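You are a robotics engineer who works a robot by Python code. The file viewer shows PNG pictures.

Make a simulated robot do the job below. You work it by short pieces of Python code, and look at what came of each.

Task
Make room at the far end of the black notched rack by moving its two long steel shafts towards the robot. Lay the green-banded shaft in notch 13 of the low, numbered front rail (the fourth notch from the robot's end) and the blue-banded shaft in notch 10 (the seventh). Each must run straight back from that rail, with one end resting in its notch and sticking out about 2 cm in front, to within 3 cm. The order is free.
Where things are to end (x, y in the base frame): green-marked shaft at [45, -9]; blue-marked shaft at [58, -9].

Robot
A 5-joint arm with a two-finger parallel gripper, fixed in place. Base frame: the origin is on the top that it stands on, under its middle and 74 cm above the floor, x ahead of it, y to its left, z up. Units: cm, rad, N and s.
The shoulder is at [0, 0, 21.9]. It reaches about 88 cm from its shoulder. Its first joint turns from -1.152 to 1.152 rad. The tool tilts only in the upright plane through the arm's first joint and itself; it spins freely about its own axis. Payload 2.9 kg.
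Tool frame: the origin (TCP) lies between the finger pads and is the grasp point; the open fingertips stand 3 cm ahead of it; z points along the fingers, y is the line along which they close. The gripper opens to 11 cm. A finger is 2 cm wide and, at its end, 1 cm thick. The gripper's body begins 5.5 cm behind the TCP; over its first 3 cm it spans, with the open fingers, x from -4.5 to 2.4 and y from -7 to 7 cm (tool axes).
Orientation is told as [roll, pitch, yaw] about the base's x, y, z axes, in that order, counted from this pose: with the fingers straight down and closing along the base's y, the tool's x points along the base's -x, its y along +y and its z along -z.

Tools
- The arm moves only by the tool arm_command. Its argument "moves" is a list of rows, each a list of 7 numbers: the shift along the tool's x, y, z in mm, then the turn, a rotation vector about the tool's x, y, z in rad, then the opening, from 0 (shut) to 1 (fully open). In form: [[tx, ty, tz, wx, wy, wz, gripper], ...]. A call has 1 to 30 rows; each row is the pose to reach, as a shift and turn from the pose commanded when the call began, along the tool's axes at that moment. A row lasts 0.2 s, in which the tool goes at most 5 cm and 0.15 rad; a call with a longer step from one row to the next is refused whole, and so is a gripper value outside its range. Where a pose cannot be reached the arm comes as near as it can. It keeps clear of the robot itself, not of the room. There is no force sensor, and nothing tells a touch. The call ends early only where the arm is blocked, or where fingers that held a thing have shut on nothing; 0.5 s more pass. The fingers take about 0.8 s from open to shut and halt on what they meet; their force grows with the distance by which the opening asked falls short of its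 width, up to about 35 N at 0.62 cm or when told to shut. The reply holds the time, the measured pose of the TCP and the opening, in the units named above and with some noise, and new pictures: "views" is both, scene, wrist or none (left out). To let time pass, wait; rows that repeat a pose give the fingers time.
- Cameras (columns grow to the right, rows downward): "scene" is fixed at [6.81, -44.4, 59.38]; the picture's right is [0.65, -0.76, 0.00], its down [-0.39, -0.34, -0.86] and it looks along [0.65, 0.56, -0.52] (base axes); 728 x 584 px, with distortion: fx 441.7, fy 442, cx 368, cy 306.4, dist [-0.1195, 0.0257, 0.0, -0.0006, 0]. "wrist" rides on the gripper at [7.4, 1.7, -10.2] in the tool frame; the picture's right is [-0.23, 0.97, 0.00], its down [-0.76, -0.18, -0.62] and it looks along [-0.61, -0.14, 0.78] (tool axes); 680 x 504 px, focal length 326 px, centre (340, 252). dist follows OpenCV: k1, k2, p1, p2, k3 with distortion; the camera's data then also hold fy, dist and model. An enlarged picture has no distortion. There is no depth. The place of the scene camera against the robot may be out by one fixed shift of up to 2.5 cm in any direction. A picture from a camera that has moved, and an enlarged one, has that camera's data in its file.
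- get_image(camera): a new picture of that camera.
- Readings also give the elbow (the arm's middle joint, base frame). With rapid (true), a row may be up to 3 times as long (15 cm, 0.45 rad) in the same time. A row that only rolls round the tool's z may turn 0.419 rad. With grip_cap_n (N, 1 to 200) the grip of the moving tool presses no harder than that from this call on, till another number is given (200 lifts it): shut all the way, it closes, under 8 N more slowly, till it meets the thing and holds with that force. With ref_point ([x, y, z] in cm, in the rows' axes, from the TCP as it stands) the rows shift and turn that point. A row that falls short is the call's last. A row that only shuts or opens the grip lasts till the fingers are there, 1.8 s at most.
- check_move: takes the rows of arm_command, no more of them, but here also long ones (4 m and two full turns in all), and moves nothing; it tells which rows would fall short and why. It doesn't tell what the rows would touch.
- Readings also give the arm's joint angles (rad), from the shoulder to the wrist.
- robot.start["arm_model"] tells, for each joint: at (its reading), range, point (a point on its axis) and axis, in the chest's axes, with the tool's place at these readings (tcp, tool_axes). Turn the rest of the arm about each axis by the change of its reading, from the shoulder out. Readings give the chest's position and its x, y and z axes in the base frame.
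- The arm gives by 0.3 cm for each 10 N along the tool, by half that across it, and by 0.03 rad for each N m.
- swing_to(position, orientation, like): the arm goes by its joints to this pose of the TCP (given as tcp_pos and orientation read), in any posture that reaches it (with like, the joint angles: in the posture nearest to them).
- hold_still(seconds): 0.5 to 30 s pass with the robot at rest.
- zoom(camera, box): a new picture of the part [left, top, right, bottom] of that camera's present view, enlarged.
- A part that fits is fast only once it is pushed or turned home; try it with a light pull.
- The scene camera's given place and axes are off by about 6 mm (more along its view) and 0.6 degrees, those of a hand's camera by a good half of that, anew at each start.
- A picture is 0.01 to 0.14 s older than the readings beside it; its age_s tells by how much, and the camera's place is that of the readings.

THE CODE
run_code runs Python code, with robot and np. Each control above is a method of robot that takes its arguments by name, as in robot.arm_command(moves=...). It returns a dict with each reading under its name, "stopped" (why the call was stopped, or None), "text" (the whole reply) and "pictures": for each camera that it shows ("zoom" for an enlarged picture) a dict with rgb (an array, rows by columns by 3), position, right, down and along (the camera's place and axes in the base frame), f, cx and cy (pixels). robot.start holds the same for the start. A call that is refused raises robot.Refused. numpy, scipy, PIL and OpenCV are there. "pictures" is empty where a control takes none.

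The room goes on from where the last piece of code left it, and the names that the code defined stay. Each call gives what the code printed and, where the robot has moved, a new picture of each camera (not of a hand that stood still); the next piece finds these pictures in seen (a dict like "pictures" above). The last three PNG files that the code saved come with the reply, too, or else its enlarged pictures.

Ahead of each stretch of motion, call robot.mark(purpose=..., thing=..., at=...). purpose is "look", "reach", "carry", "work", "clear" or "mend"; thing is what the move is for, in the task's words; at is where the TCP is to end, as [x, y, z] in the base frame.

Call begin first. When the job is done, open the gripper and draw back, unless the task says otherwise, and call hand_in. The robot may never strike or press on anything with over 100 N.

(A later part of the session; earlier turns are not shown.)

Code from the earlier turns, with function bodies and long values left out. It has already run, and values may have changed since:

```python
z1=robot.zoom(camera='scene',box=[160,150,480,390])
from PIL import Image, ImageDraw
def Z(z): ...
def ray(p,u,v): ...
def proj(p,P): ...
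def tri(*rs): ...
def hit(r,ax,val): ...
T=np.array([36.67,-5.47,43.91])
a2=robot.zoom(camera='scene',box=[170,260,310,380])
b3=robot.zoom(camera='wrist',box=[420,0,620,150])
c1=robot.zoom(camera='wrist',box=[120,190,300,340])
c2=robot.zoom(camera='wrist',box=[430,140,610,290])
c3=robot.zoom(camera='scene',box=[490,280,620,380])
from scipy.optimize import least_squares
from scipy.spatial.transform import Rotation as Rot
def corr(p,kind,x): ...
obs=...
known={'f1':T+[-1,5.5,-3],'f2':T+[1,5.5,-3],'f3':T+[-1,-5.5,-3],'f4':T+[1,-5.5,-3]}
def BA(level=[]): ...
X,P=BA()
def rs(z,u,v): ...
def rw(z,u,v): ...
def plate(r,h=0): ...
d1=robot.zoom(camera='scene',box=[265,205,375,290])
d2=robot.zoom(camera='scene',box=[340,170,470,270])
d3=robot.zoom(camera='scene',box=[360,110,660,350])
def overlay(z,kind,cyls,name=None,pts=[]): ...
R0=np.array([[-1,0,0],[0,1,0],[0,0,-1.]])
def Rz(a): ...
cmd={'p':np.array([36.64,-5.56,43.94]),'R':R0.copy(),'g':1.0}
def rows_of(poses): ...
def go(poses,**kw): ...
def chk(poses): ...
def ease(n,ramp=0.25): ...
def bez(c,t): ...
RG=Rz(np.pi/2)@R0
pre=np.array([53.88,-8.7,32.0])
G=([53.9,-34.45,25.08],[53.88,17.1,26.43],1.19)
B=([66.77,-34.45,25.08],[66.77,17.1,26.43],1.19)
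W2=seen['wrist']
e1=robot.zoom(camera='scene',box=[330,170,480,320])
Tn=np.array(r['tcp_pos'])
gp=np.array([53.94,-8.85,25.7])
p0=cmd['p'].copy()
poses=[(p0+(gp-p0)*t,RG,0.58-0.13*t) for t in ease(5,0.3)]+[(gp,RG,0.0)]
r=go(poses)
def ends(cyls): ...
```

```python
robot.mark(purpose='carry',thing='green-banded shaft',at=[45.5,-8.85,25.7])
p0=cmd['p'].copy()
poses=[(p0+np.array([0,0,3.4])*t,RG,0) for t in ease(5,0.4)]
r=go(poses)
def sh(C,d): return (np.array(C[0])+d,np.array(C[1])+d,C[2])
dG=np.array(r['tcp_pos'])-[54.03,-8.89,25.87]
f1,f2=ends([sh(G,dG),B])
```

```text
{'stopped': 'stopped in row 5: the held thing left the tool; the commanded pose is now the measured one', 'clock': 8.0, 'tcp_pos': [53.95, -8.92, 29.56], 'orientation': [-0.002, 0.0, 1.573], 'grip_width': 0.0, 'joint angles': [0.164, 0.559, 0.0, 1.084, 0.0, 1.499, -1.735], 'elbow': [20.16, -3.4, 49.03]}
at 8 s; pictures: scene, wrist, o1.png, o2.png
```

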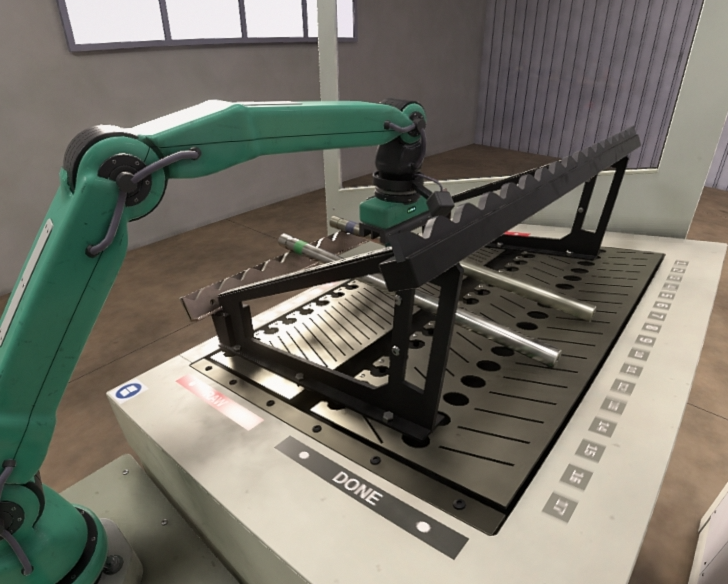

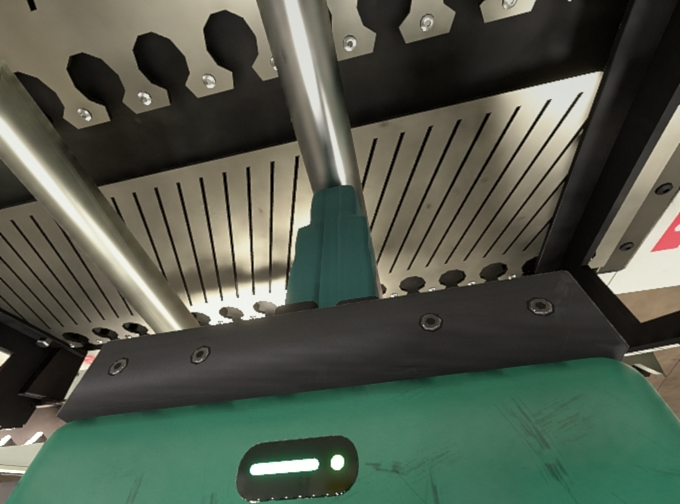

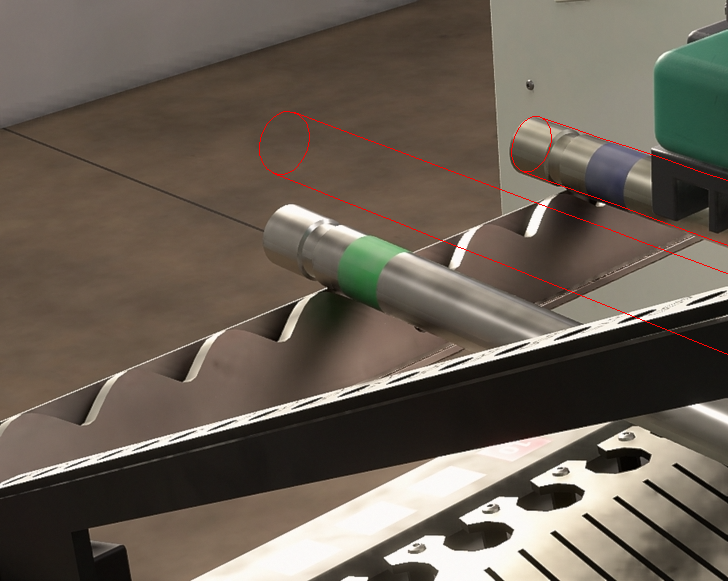

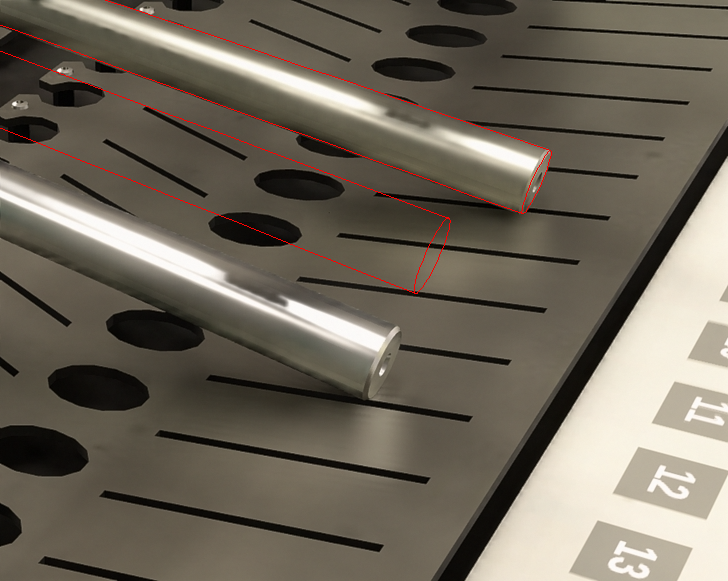

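```python
print(r['text'])
import os;print(sorted(os.listdir('.')))
W3=seen['wrist']
g1=robot.zoom(camera='wrist',box=[220,120,460,330])
g2=robot.zoom(camera='scene',box=[480,300,600,396])
g3=robot.zoom(camera='scene',box=[255,205,375,301])
```

```text
clock: 8.0
tcp_pos: [53.95, -8.92, 29.56]
orientation: [-0.002, 0.0, 1.573]
grip_width: 0.0
joint angles: [0.164, 0.559, 0.0, 1.084, 0.0, 1.499, -1.735]
elbow: [20.16, -3.4, 49.03]
joints allow a turn about the tool's z of: [4.712, -1.222]
chest position: [0.02, -0.06, 22.02]
chest axes: [[1.0, 0.0, 0.0], [0.0, 1.0, 0.0], [0.0, 0.0, 1.0]]
stopped in row 5: the held thing left the tool; the commanded pose is now the measured one
['.link', '.mark', '.new', '.shown', 'now.json', 'o1.png', 'o2.png', 'o3.png', 'pics', 'printed.txt']
at 8 s; pictures: 032_zoom.png, 033_zoom.png, 034_zoom.png
```

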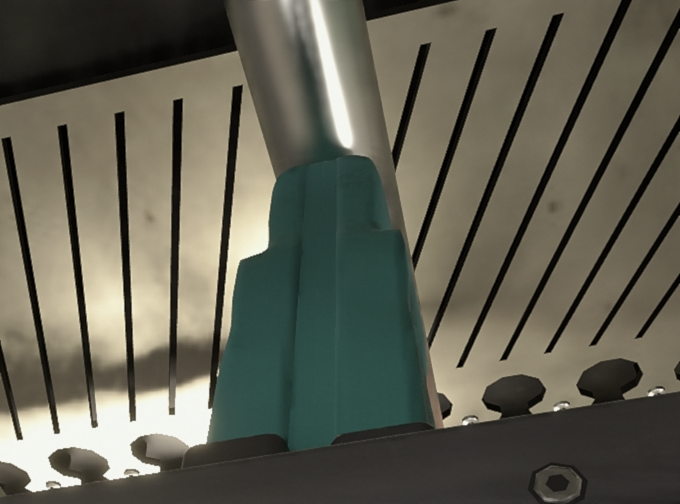

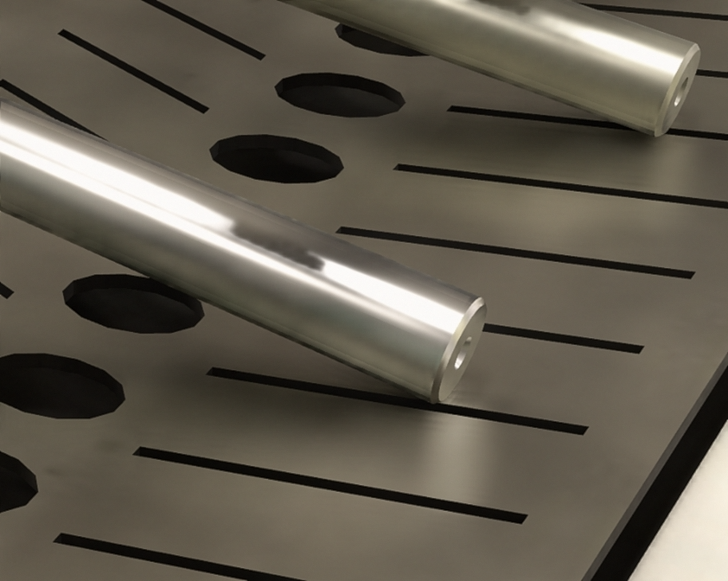

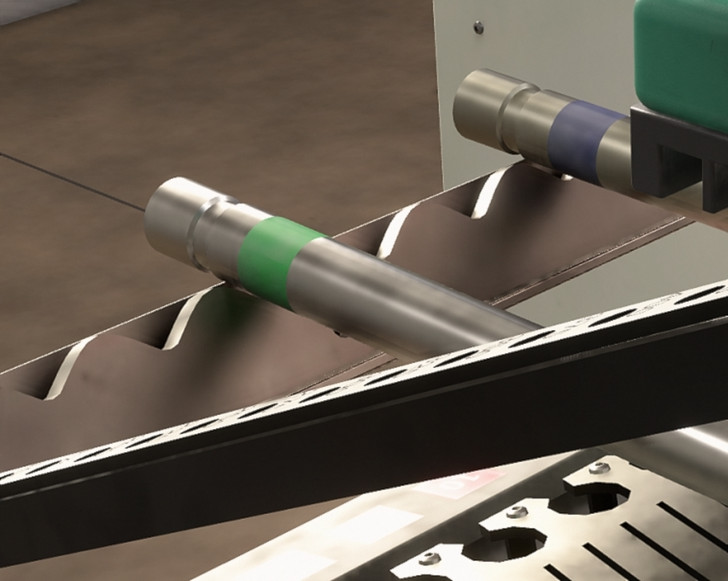

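```python
L=sorted(os.listdir('pics'));print(L)
ws=[f for f in L if 'wrist' in f and f.endswith('.png')]
Image.open('pics/'+ws[-2]).crop((230,130,450,340)).resize((1100,1050),Image.LANCZOS).save('o1.png')
overlay(W3,'w',[G,B]).resize((1360,1008)).save('o2.png')
```

```text
['000_scene.json', '000_scene.png', '000_wrist.json', '000_wrist.png', '001_scene.json', '001_scene.png', '001_wrist.json', '001_wrist.png', '002_zoom.json', '002_zoom.png', '003_zoom.json', '003_zoom.png', '004_zoom.json', '004_zoom.png', '005_zoom.json', '005_zoom.png', '006_zoom.json', '006_zoom.png', '007_zoom.json', '007_zoom.png', '008_zoom.json', '008_zoom.png', '009_zoom.json', '009_zoom.png', '010_zoom.json', '010_zoom.png', '011_zoom.json', '011_zoom.png', '012_zoom.json', '012_zoom.png', '013_zoom.json', '013_zoom.png', '014_zoom.json', '014_zoom.png', '015_zoom.json', '015_zoom.png', '016_zoom.json', '016_zoom.png', '017_zoom.json', '017_zoom.png', '018_zoom.json', '018_zoom.png', '019_zoom.json', '019_zoom.png', '022_scene.json', '022_scene.png', '022_wrist.json', '022_wrist.png', '023_zoom.json', '023_zoom.png', '025_zoom.json', '025_zoom.png', '026_zoom.json', '026_zoom.png', '027_scene.json', '027_scene.png', '027_wrist.json', '027_wrist.png', '029_zoom.json', '029_zoom.png', '030_zoom.json', '030_zoom.png', '031_scene.json', '031_scene.png', '031_wrist.json', '031_wrist.png', '032_zoom.json', '032_zoom.png', '033_zoom.json', '033_zoom.png', '034_zoom.json', '034_zoom.png']
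at 8 s; pictures: o1.png, o2.png
```

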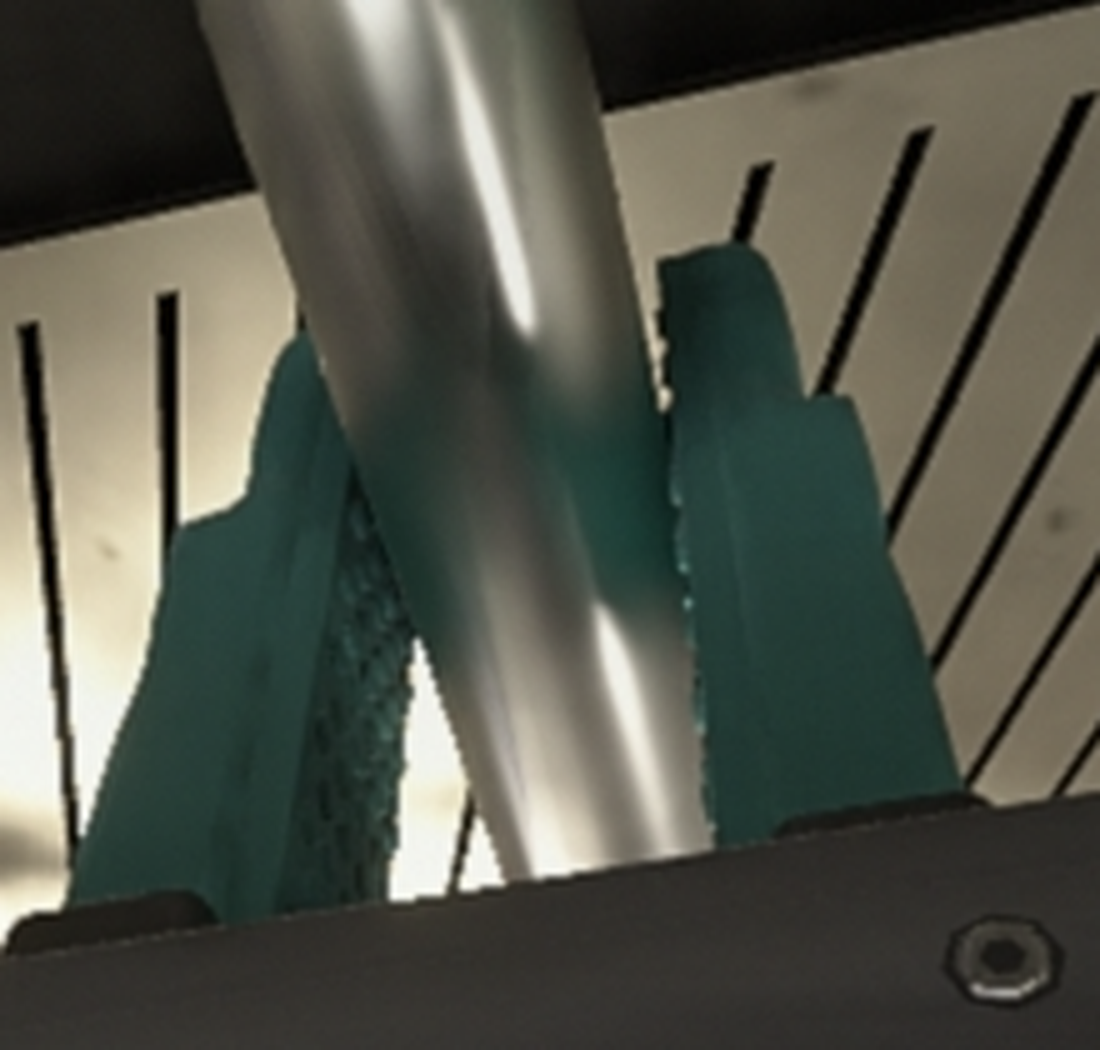

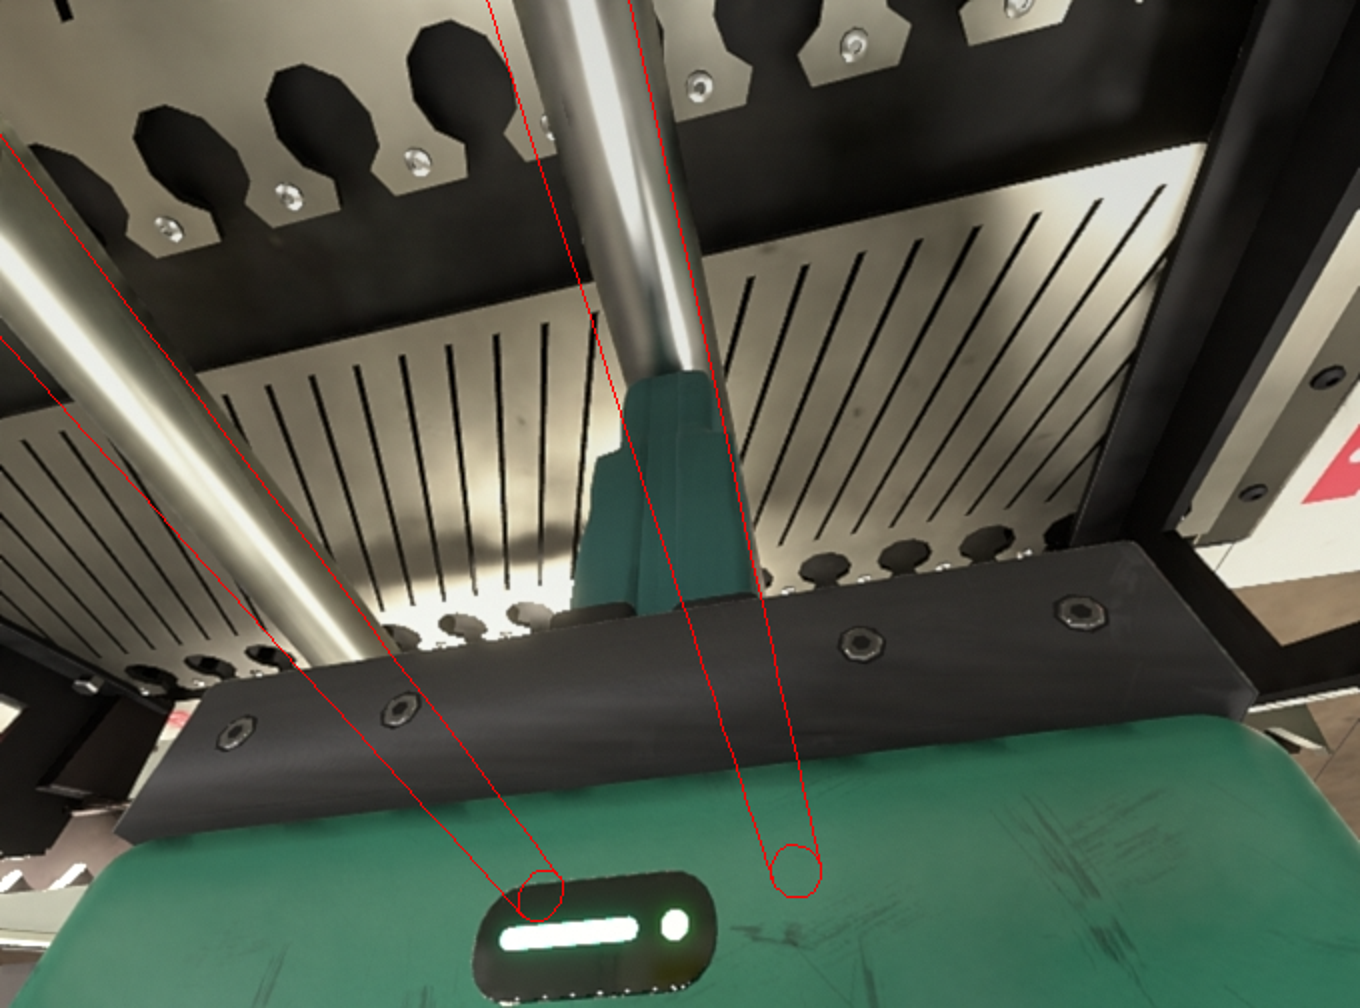

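```python
obs['bolt1'].append(('w',W2,577.5,239.5))
obs['sE']=[('s',Z(a2),215,517),('w',W2,610.5,230)]
obs['sF']=[('s',Z(z1),175,542),('w',W2,643,173.5)]
obs.pop('D1',None)
for n,(a,b) in {'n15':((270,143),(b3,508,195)),'n14':((381,98),(b3,474,378)),'n13':((483,55),(c2,446,63)),'n12':((578,15),(c2,422,193))}.items():
    obs[n]=[('s',Z(a2),*a),('w',Z(b[0]),b[1],b[2])]
ex={'g1':(299,190),'g2':(336,174),'g3':(421,138),'g4':(454,124)}
Tn=np.array([53.87,-8.76,32.15])
# silhouette points of the shafts as they lay at first
silG=[('w',W2,253,0),('w',W2,313,0),('w',W2,347,303),('w',W2,377,298),('w',W2,291,128),('w',W2,339,116),
      ('w',Z(c1),385,297),('w',Z(c1),675,253),('w',Z(c1),440,356),('w',Z(c1),640,326),('w',Z(c2),5,359),('w',Z(c2),5,428),('w',Z(c2),560,270),('w',Z(c2),560,346),
      ('s',Z(c3),2,214),('s',Z(c3),400,377),('s',Z(c3),2,320),('s',Z(c3),350,470),('s',Z(d1),160,208),('s',Z(d1),130,288),('s',Z(d1),305,267),('s',Z(d1),262,346)]
silB=[('w',W2,52,63),('w',W2,121,168),('w',W2,195,281),('w',W2,25,135),('w',W2,68,181),('w',W2,160,297),
      ('s',Z(c3),200,38),('s',Z(c3),570,154),('s',Z(c3),100,85),('s',Z(c3),530,238),('s',Z(d1),480,87),('s',Z(d1),460,166),('s',Z(d1),700,162),('s',Z(d1),650,234)]
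def sild(k,p,u,v,x,A,Bb):
    o,d=ray(corr(p,k,x),u,v);n=np.cross(d,Bb-A);return abs((A-o)@n)/np.linalg.norm(n)
names=list(obs)
P0=[P[n] if n in P else tri(*[ray(corr(p,k,X),u,v) for k,p,u,v in obs[n]])[0] for n in names]
def res(x):
    r=list(x[0:3]/1.5)+list(x[3:6]/0.008)+list(x[6:9]/0.3)+list(x[9:12]/0.005)
    Q=dict(zip(names,x[21:].reshape(-1,3)));c=x[12:21]
    for n in names:
        for k,p,u,v in obs[n]: r+=list((proj(corr(p,k,x),Q[n])-[u,v])/max(0.8,p['f']/1000))
        if n in known: r+=list((Q[n]-known[n])/0.1)
        if n in ex: r+=list((proj(corr(Z(e1),'s',x),Tn+Rz(np.pi/2)@(Q[n]-T))-ex[n])/4)
    for sl,o in((silG,0),(silB,4)):
        A=np.array([c[o],-34.5,c[o+1]]);Bb=np.array([c[o+2],17,c[o+3]])
        r+=[(sild(*q,x,A,Bb)-c[8])/0.06 for q in sl]
    return np.array(r)
o=least_squares(res,np.r_[X,53.9,25,53.9,26.4,66.8,25,66.8,26.4,1.2,np.ravel(P0)],loss='soft_l1')
X=o.x[:12];P=dict(zip(names,o.x[21:].reshape(-1,3)));print(o.cost,X,o.x[12:21])
for n in names: print(n,P[n])
print('green rear',hit(rs(c3,395,430),0,o.x[12]),'blue rear',hit(rs(c3,571,203),0,o.x[16]))
print('high rail near end',[hit(rs(d2,u,v),0,30.6) for u,v in((266,386),(218,545),(314,530))],hit(rs(d3,65,443),0,30.6))
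print('flange',[(hit(rw(b3,377,130),2,z),hit(rs(a2,220,268),2,z)) for z in(20.5,21,21.5,22,22.5)])
print('front plate',[(hit(rw(b3,584,250),2,z),hit(rw(b3,597,250),2,z),hit(rs(a2,250,112),2,z)) for z in(24.5,25,25.5)])
```

```text
26.624624355447363 [-0.308  0.707 -1.405 -0.004  0.008  0.003  0.301 -0.09  -0.267 -0.002
 -0.009  0.001] [53.837 25.24  54.42  26.011 65.932 25.688 67.62  25.841  1.216]
g1 [34.47  -0.922 50.106]
g2 [34.458 -2.969 50.115]
g3 [34.373 -7.95  50.143]
g4 [34.352 -9.986 50.164]
f1 [35.836 -0.044 40.874]
f2 [37.727 -0.07  40.856]
f3 [ 35.719 -11.021  40.947]
f4 [ 37.669 -11.07   40.953]
bolt1 [34.655  6.373 17.841]
bolt2 [34.519 -8.286 20.42 ]
bolt3 [ 34.339 -23.023  23.07 ]
sA [29.762 -7.779 18.811]
sB [ 29.643 -16.468  20.37 ]
sC [ 29.541 -25.168  21.958]
sD [ 29.504 -34.835  23.593]
pc [ 31.278 -13.732  20.145]
sl1 [ 31.465 -24.551  22.133]
sl2 [ 34.193 -29.78   23.013]
ruler [35.999 11.443 24.594]
foot [34.119 11.148 16.292]
D2 [ 25.161 -23.43   21.285]
sE [30.085  7.885 15.748]
sF [29.991  1.112 16.936]
n15 [37.399 13.127 24.29 ]
n14 [41.647 13.078 24.274]
n13 [45.98  13.043 24.276]
n12 [50.274 12.99  24.279]
green rear [ 53.84 -34.84  25.28] blue rear [ 65.93 -35.08  25.72]
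high rail near end [array([ 30.6 , -25.21,  45.5 ]), array([ 30.6 , -24.44,  42.91]), array([ 30.6 , -26.09,  43.66])] [ 30.6  -25.44  40.95]
flange [(array([36.1 , 11.67, 20.5 ]), array([34.79, 13.47, 20.5 ])), (array([36.  , 11.44, 21.  ]), array([34.41, 12.71, 21.  ])), (array([35.89, 11.22, 21.5 ]), array([34.04, 11.95, 21.5 ])), (array([35.79, 10.99, 22.  ]), array([33.66, 11.19, 22.  ])), (array([35.69, 10.77, 22.5 ]), array([33.28, 10.42, 22.5 ]))]
front plate [(array([39.01, 15.02, 24.5 ]), array([39.09, 15.32, 24.5 ]), array([37.91, 15.24, 24.5 ])), (array([38.85, 14.71, 25.  ]), array([38.92, 15.  , 25.  ]), array([37.44, 14.36, 25.  ])), (array([38.68, 14.39, 25.5 ]), array([38.75, 14.69, 25.5 ]), array([36.97, 13.48, 25.5 ]))]
at 8 s; pictures: none, as the robot has not moved
```

```python
def res2(x):
    r=list(res(x));Q=dict(zip(names,x[21:].reshape(-1,3)));c=x[12:21]
    for g,ax in((['sA','sB','sC','sD','sE','sF'],0),(['bolt1','bolt2','bolt3'],0),(['n15','n14','n13','n12'],1),(['n15','n14','n13','n12'],2)):
        m=np.mean([Q[n][ax] for n in g]);r+=[(Q[n][ax]-m)/0.05 for n in g]
    r+=[(c[1]-c[5])/0.03,(c[3]-c[7])/0.03,(c[6]-c[2]-(Q['n12'][0]-Q['n15'][0]))/0.08,((c[1]+c[3])/2+c[8]-26.65)/0.15]
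    return np.array(r)
o2=least_squares(res2,o.x,loss='soft_l1')
X=o2.x[:12];P=dict(zip(names,o2.x[21:].reshape(-1,3)));c=o2.x[12:21];print(o2.cost,X,c)
for n in('sA','sD','sE','ruler','n15','n13','n12'): print(n,P[n])
gr0=hit(rs(c3,395,430),0,c[0]);br0=hit(rs(c3,571,203),0,c[4]);print(gr0,br0)
nrm=np.array([0,np.sin(np.radians(10)),np.cos(np.radians(10))]);hh=(gr0-P['sl1'])@nrm;print(hh)
gr=plate(rs(g2,463,353),hh);print('green rear now',gr)
G=(gr,[c[2],17.2,c[3]],c[8]);B=(br0,[c[6],17.0,c[7]],c[8])
overlay(g3,'s',[G,B],'o1.png');overlay(g2,'s',[G,B],'o2.png');overlay(W3,'w',[G,B]).resize((1360,1008)).save('o3.png')
```

```text
32.40074306905507 [-0.2    0.018 -1.228 -0.005 -0.001 -0.002  0.192 -0.067 -0.353 -0.001
 -0.002 -0.007] [54.079 25.196 54.281 25.844 66.941 25.201 67.245 25.843  1.225]
sA [29.697 -7.891 18.56 ]
sD [ 29.723 -35.205  23.371]
sE [29.737  7.734 15.605]
ruler [35.8   11.569 24.398]
n15 [37.198 13.287 24.081]
n13 [45.848 13.279 24.075]
n12 [50.177 13.271 24.075]
[ 54.08 -35.01  25.21] [ 66.94 -35.03  25.26]
1.483427308800912
green rear now [ 53.24 -34.77  25.17]
at 8 s; pictures: o1.png, o2.png, o3.png
```

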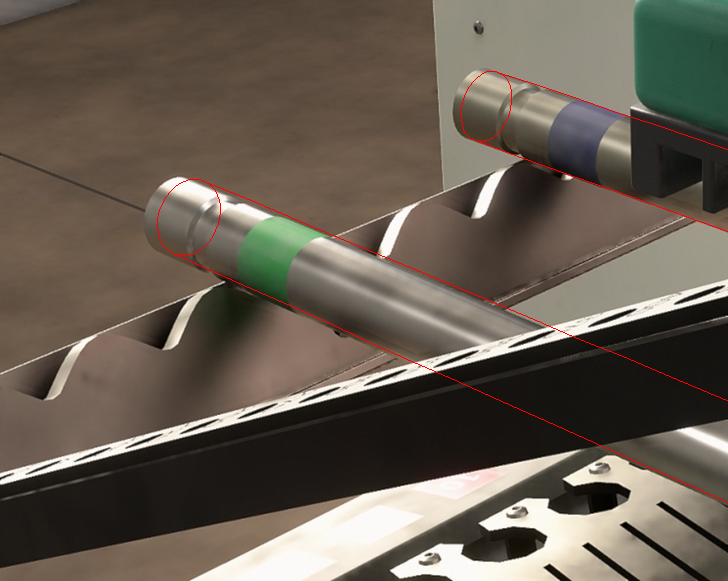

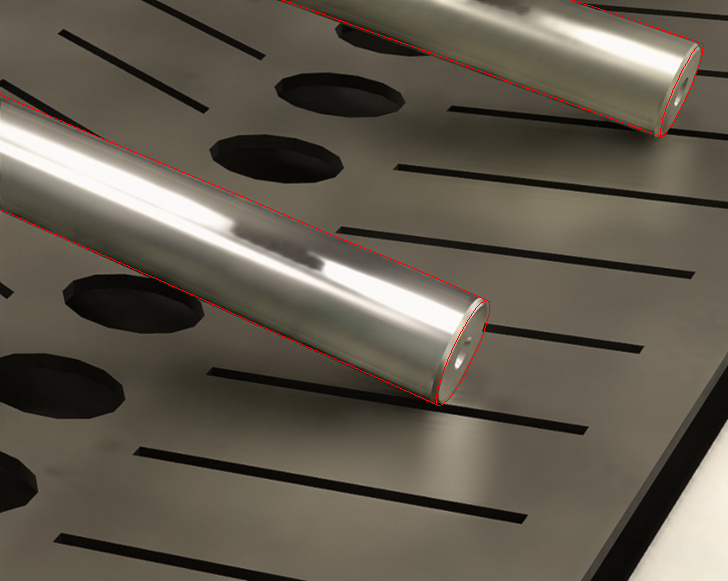

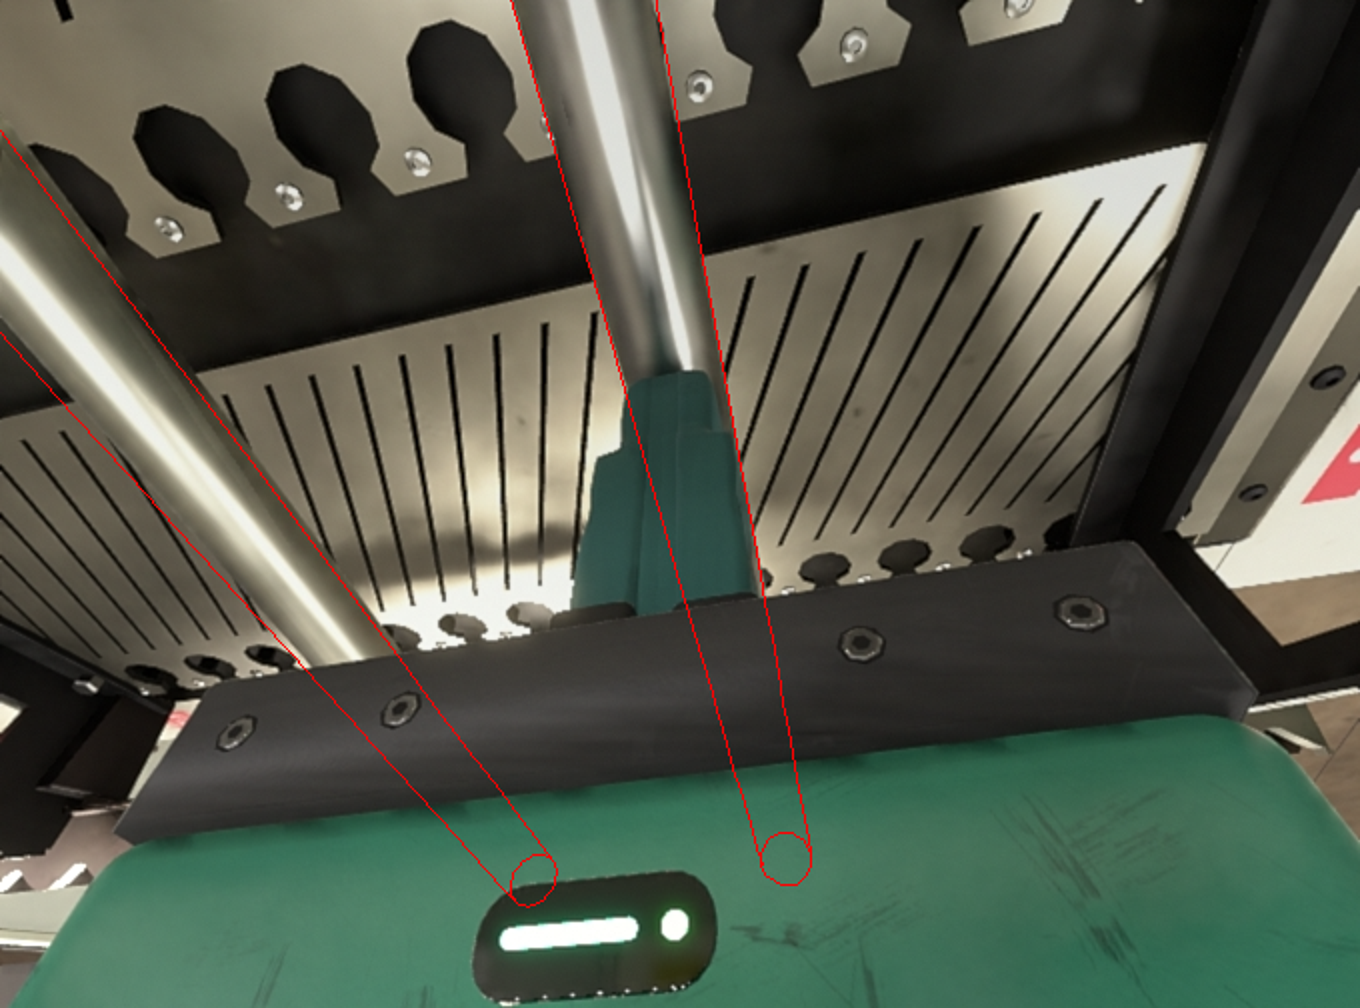

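```python
G=(np.array([53.24,-34.77,25.17]),np.array([54.28,17.6,25.84]),1.22);B=(np.array([66.94,-35.03,25.24]),np.array([67.25,17.35,25.84]),1.22)
cmd.update(p=np.array([53.95,-8.9,29.55]),R=RG.copy(),g=0)
def unit(v): return np.array(v,float)/np.linalg.norm(v)
def toolR(p,u,tilt=0):
    rad=unit([p[0],p[1],0]);z=rad*np.sin(tilt)+np.array([0,0,-np.cos(tilt)])
    y=unit(np.cross(z,-np.array(u)));return np.stack([np.cross(y,z),y,z],1)
u=unit(G[1]-G[0]);sR=22.0
gp=G[0]+u*sR+[0,0,-0.5];Rg=toolR(gp,u);print(gp,Rg)
p0=cmd['p'].copy();p1=p0+[-0.05,-0.6,0.3]
poses=[((p0+p1)/2,RG,0.45),(p1,RG,0.45)]+[(bez([p1,[gp[0],gp[1],p1[2]],gp],t),Rg,0.45) for t in ease(5,0.3)]+[(gp,Rg,0)]
robot.mark(purpose='mend',thing='green-banded shaft',at=gp.round(1).tolist())
r=go(poses,grip_cap_n=200)
t_g=np.array(r['tcp_pos'])
f1,f2=ends([G,B])
```

```text
[ 53.677 -12.776  24.951] [[-0.02 -1.    0.  ]
 [-1.    0.02  0.  ]
 [-0.    0.   -1.  ]]
{'stopped': None, 'clock': 10.4, 'tcp_pos': [53.79, -12.85, 24.78], 'orientation': [-0.005, -0.001, 1.556], 'grip_width': 2.49, 'joint angles': [0.236, 0.588, 0.0, 1.176, 0.0, 1.374, -1.789], 'elbow': [20.72, -5.05, 48.62]}
at 10 s; pictures: scene, wrist, o1.png, o2.png
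```

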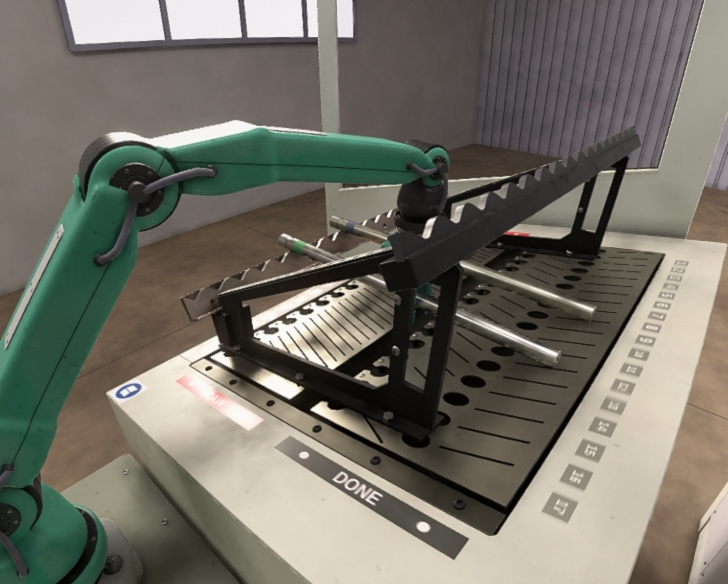

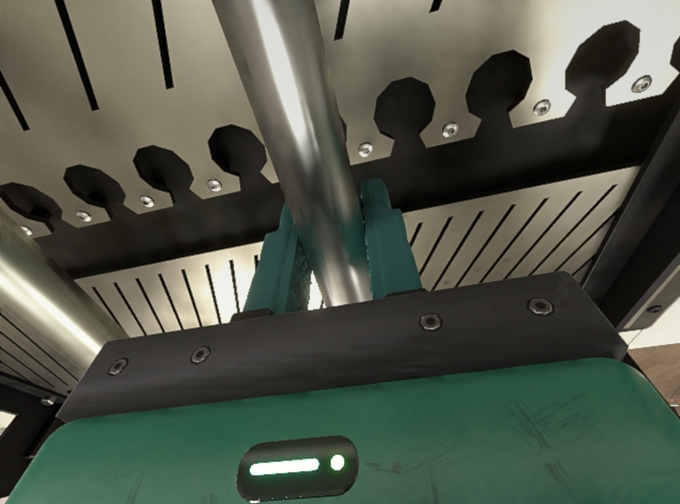

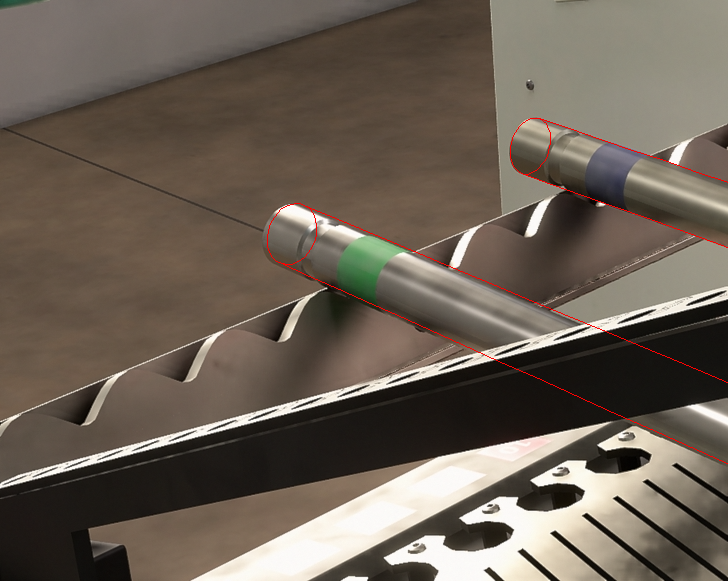

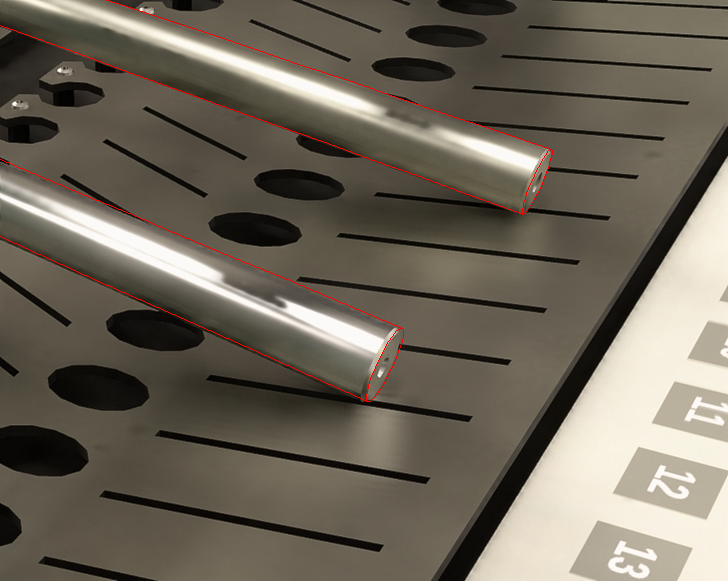

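```python
N11=np.array([54.2,13.7,25.79]);rT=np.array([45.55,-34.9,25.19])
poses=[(gp+[0,0,0.3],Rg,0)]
ts=ease(8,0.3)
for i,t in enumerate(ts):
    Rr=G[0]+(rT-G[0])*t;uu=unit(N11-Rr);p=Rr+uu*sR+[0,0,-0.5+min(0.9,0.6+0.3*i)]
    poses.append((p,toolR(p,uu),0))
robot.mark(purpose='carry',thing='green-banded shaft',at=poses[-1][0].round(1).tolist())
r=go(poses);print(cmd['p'],np.array(r['tcp_pos'])-cmd['p'],t_g-gp,np.arctan2(uu[1],uu[0]))
G1=(rT,rT+uu*52.45,1.22)
f1,f2=ends([G1,B])
```

```text
{'stopped': None, 'clock': 13.2, 'tcp_pos': [49.35, -13.22, 25.96], 'orientation': [-0.001, 0.0, 1.399], 'grip_width': 2.49, 'joint angles': [0.262, 0.447, 0.0, 1.365, 0.0, 1.326, -1.662], 'elbow': [16.65, -4.41, 51.17]}
[ 49.405 -13.242  25.857] [-0.055  0.022  0.103] [ 0.113 -0.074 -0.171] 1.3946572509416804
at 13 s; pictures: scene, wrist, o1.png, o2.png
```

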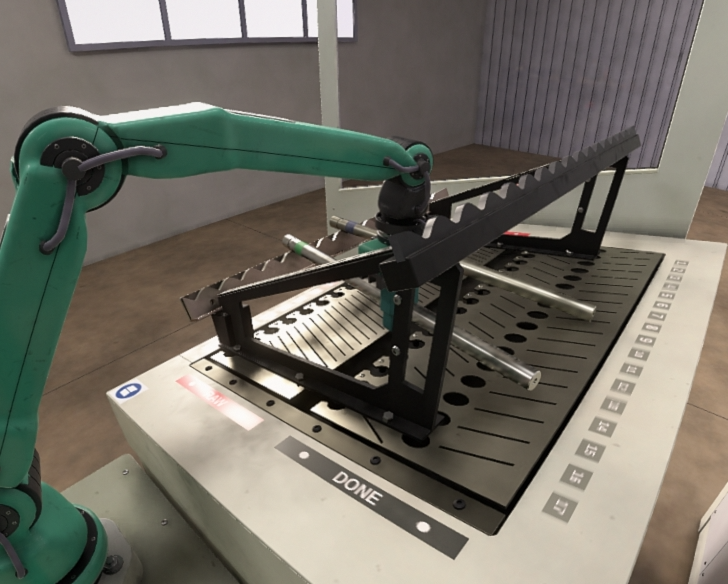

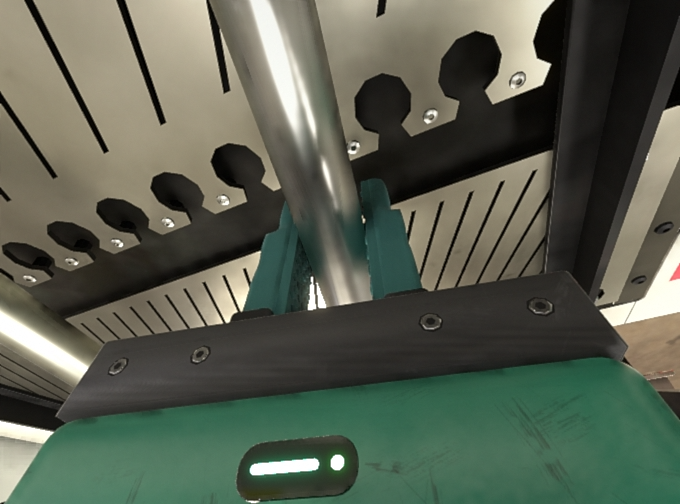

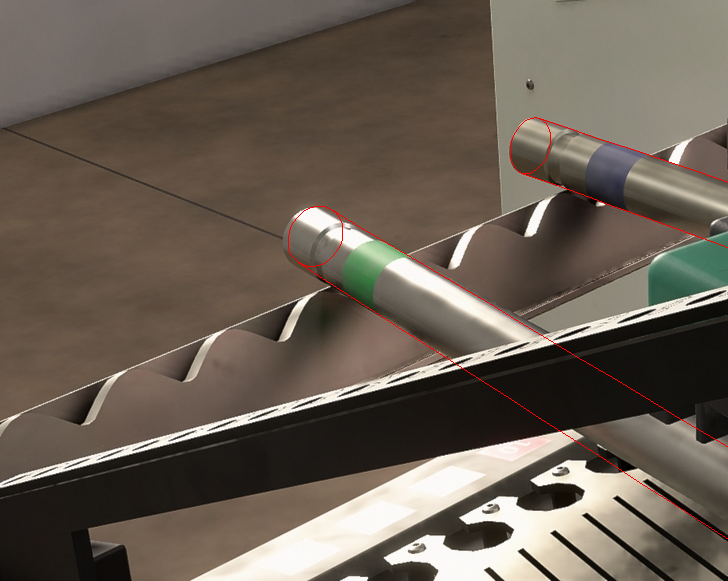

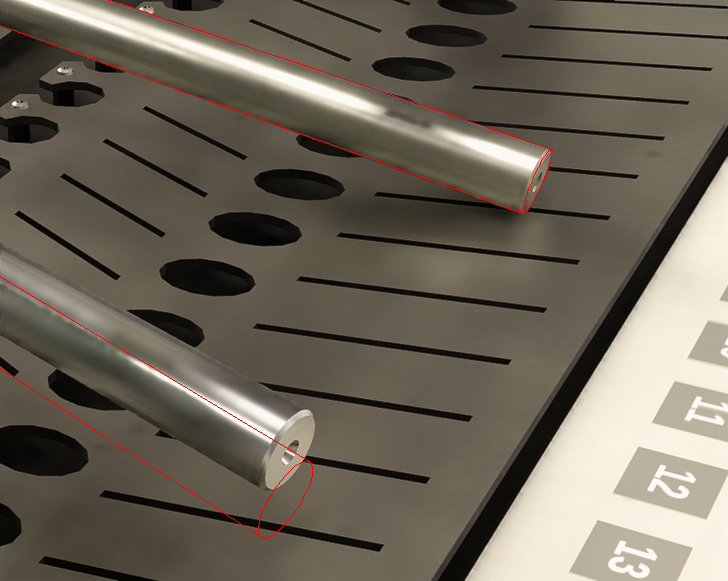

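```python
print('rear now',hit(rs(f2,291,451),0,45.55))
p0=cmd['p'].copy();Rg=cmd['R']
poses=[(p0+[0,0,-0.35],Rg,0),(p0+[0,0,-0.75],Rg,0),(p0+[0,0,-0.9],Rg,0),(p0+[0,0,-0.9],Rg,0),(p0+[0,0,-0.9],Rg,0.5)]
r=go(poses)
f1,f2=ends([G1,B])
```

```text
rear now [ 45.55 -34.71  26.82]
{'stopped': None, 'clock': 14.9, 'tcp_pos': [49.5, -13.37, 25.13], 'orientation': [-0.003, -0.001, 1.399], 'grip_width': 5.44, 'joint angles': [0.262, 0.452, 0.0, 1.379, 0.0, 1.307, -1.66], 'elbow': [17.01, -4.24, 51.22]}
at 15 s; pictures: scene, wrist, o1.png, o2.png
```

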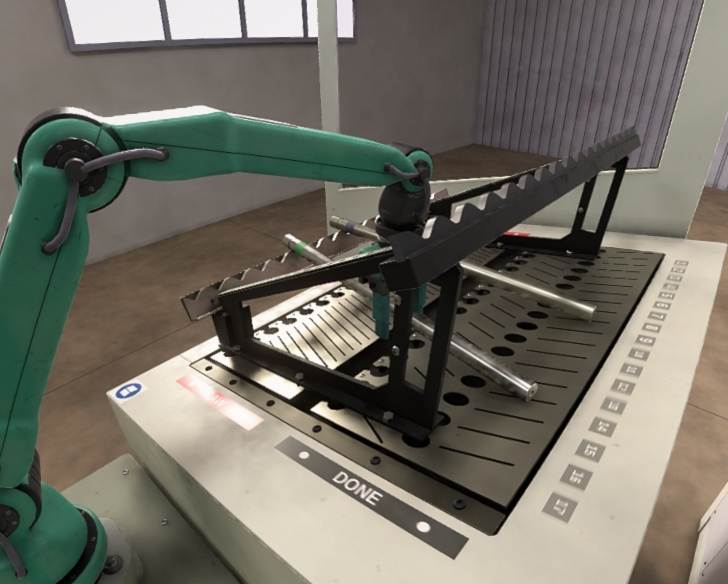

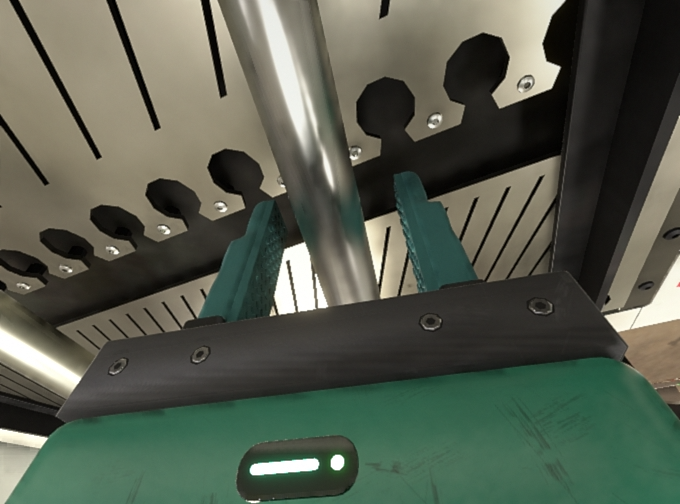

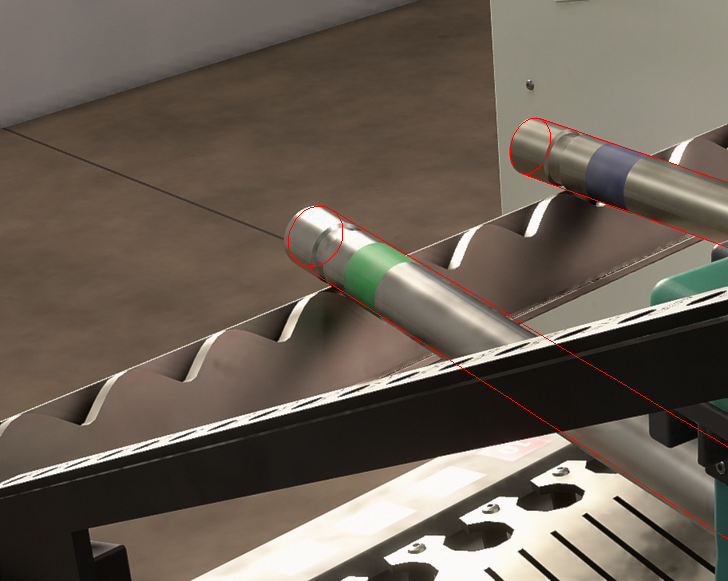

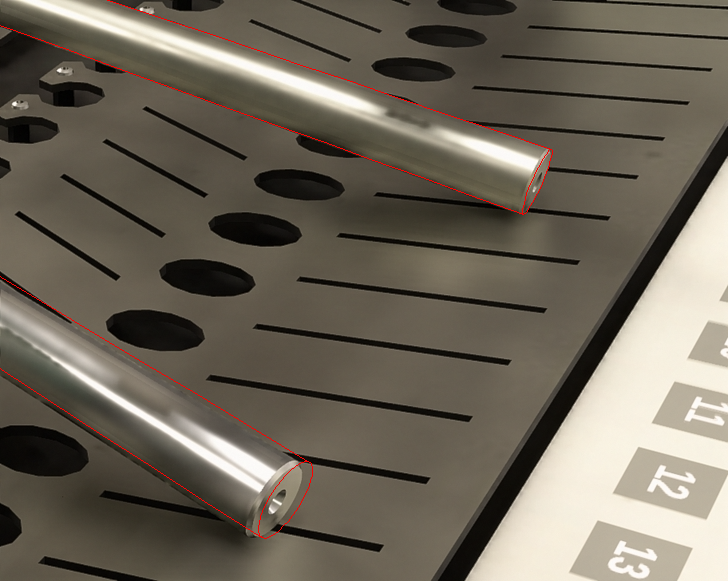

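```python
rr=plate(rs(f2,277,501),hh);print(rr)
u=unit(N11-rr);sF=40.0
gp=rr+u*sF+[0,0,-0.6];Rg=toolR(gp,u);p0=cmd['p'].copy()
poses=[(p0+(gp-p0)*t,Rg,0.5) for t in ease(8,0.3)]+[(gp,Rg,0.5),(gp,Rg,0)]
robot.mark(purpose='reach',thing='green-banded shaft',at=gp.round(1).tolist())
r=go(poses);print(gp)
G1=(rr,rr+u*52.45,1.22)
f1,f2=ends([G1,B])
```

```text
[ 45.39 -34.73  25.16]
{'stopped': None, 'clock': 17.7, 'tcp_pos': [52.55, 4.92, 25.21], 'orientation': [-0.006, -0.003, 1.392], 'grip_width': 2.45, 'joint angles': [-0.091, 0.501, 0.0, 1.304, 0.0, 1.33, -1.3], 'elbow': [18.73, 1.57, 50.39]}
[52.548  4.621 25.072]
at 18 s; pictures: scene, wrist, o1.png, o2.png
```

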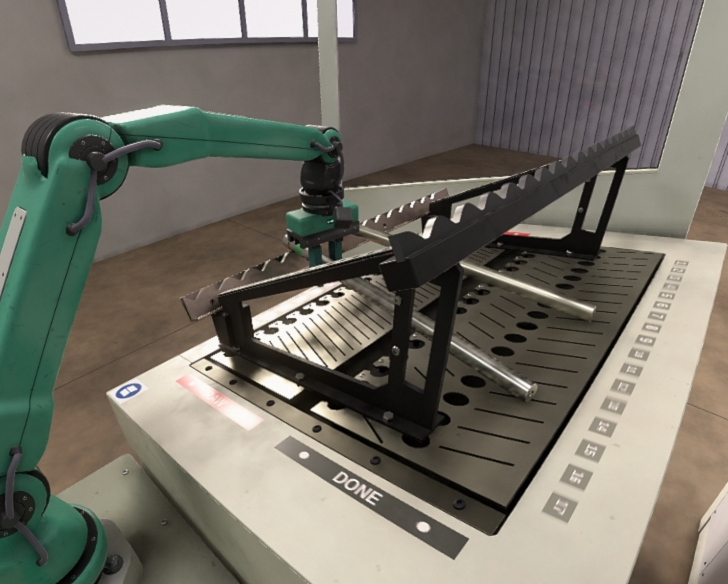

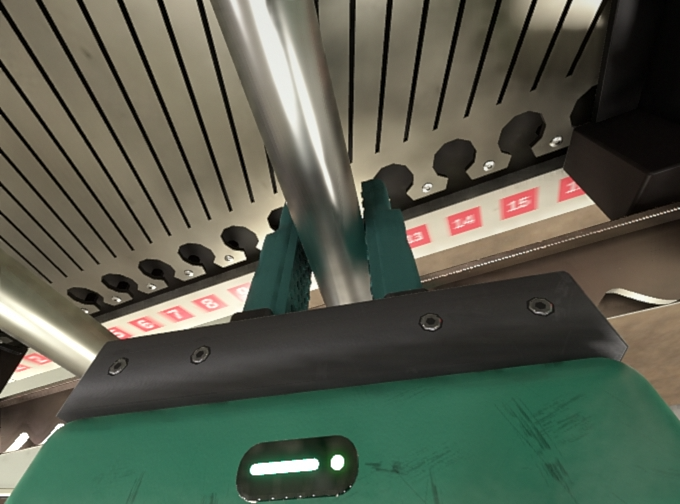

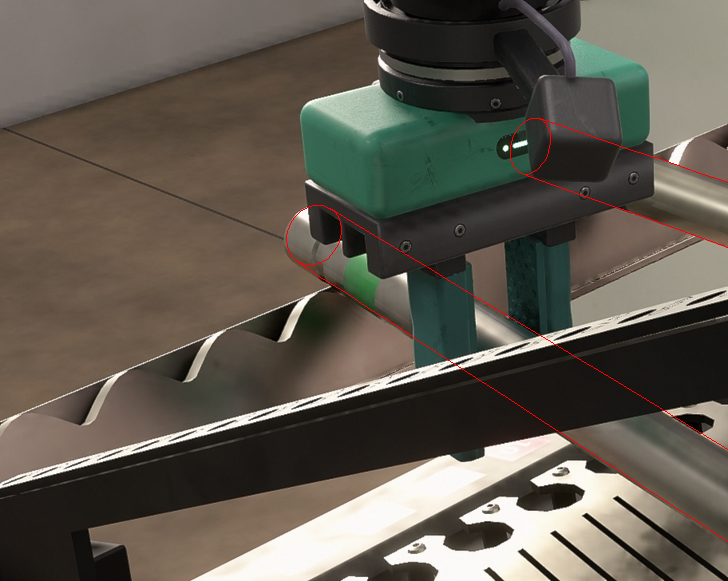

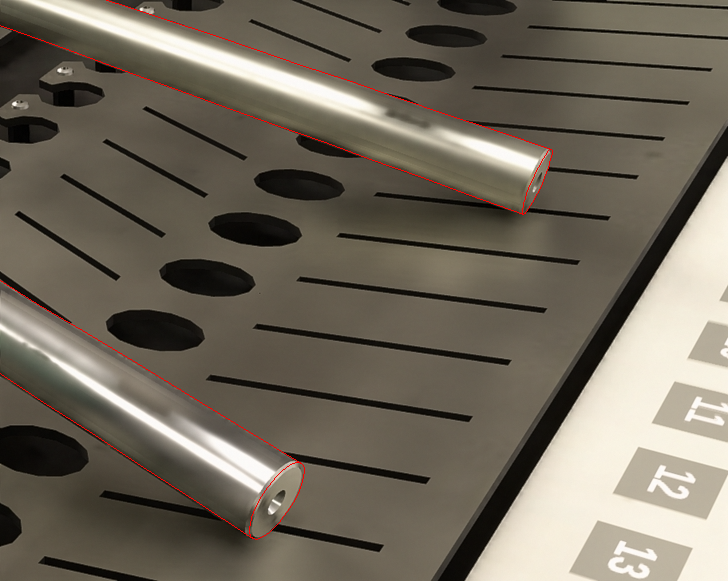

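```python
N13=N11-[8.62,0,0]
uE=unit(N13-rr);pE=rr+uE*sF+[0,0,-0.6]
robot.mark(purpose='carry',thing='green-banded shaft',at=pE.round(1).tolist())
poses=[(gp+np.array([0,-0.08,2.2])*t,Rg,0) for t in ease(5,0.4)]
r=go(poses)
u2=unit(cmd['p']+[0,0,0.6]-rr)
f1,f2=ends([(rr,rr+u2*52.45,1.22),B])
```

```text
{'stopped': None, 'clock': 19.1, 'tcp_pos': [52.46, 4.63, 27.37], 'orientation': [-0.008, -0.001, 1.393], 'grip_width': 2.48, 'joint angles': [-0.087, 0.489, 0.0, 1.257, 0.0, 1.389, -1.306], 'elbow': [18.34, 1.64, 50.58]}
at 19 s; pictures: scene, wrist, o1.png, o2.png
```

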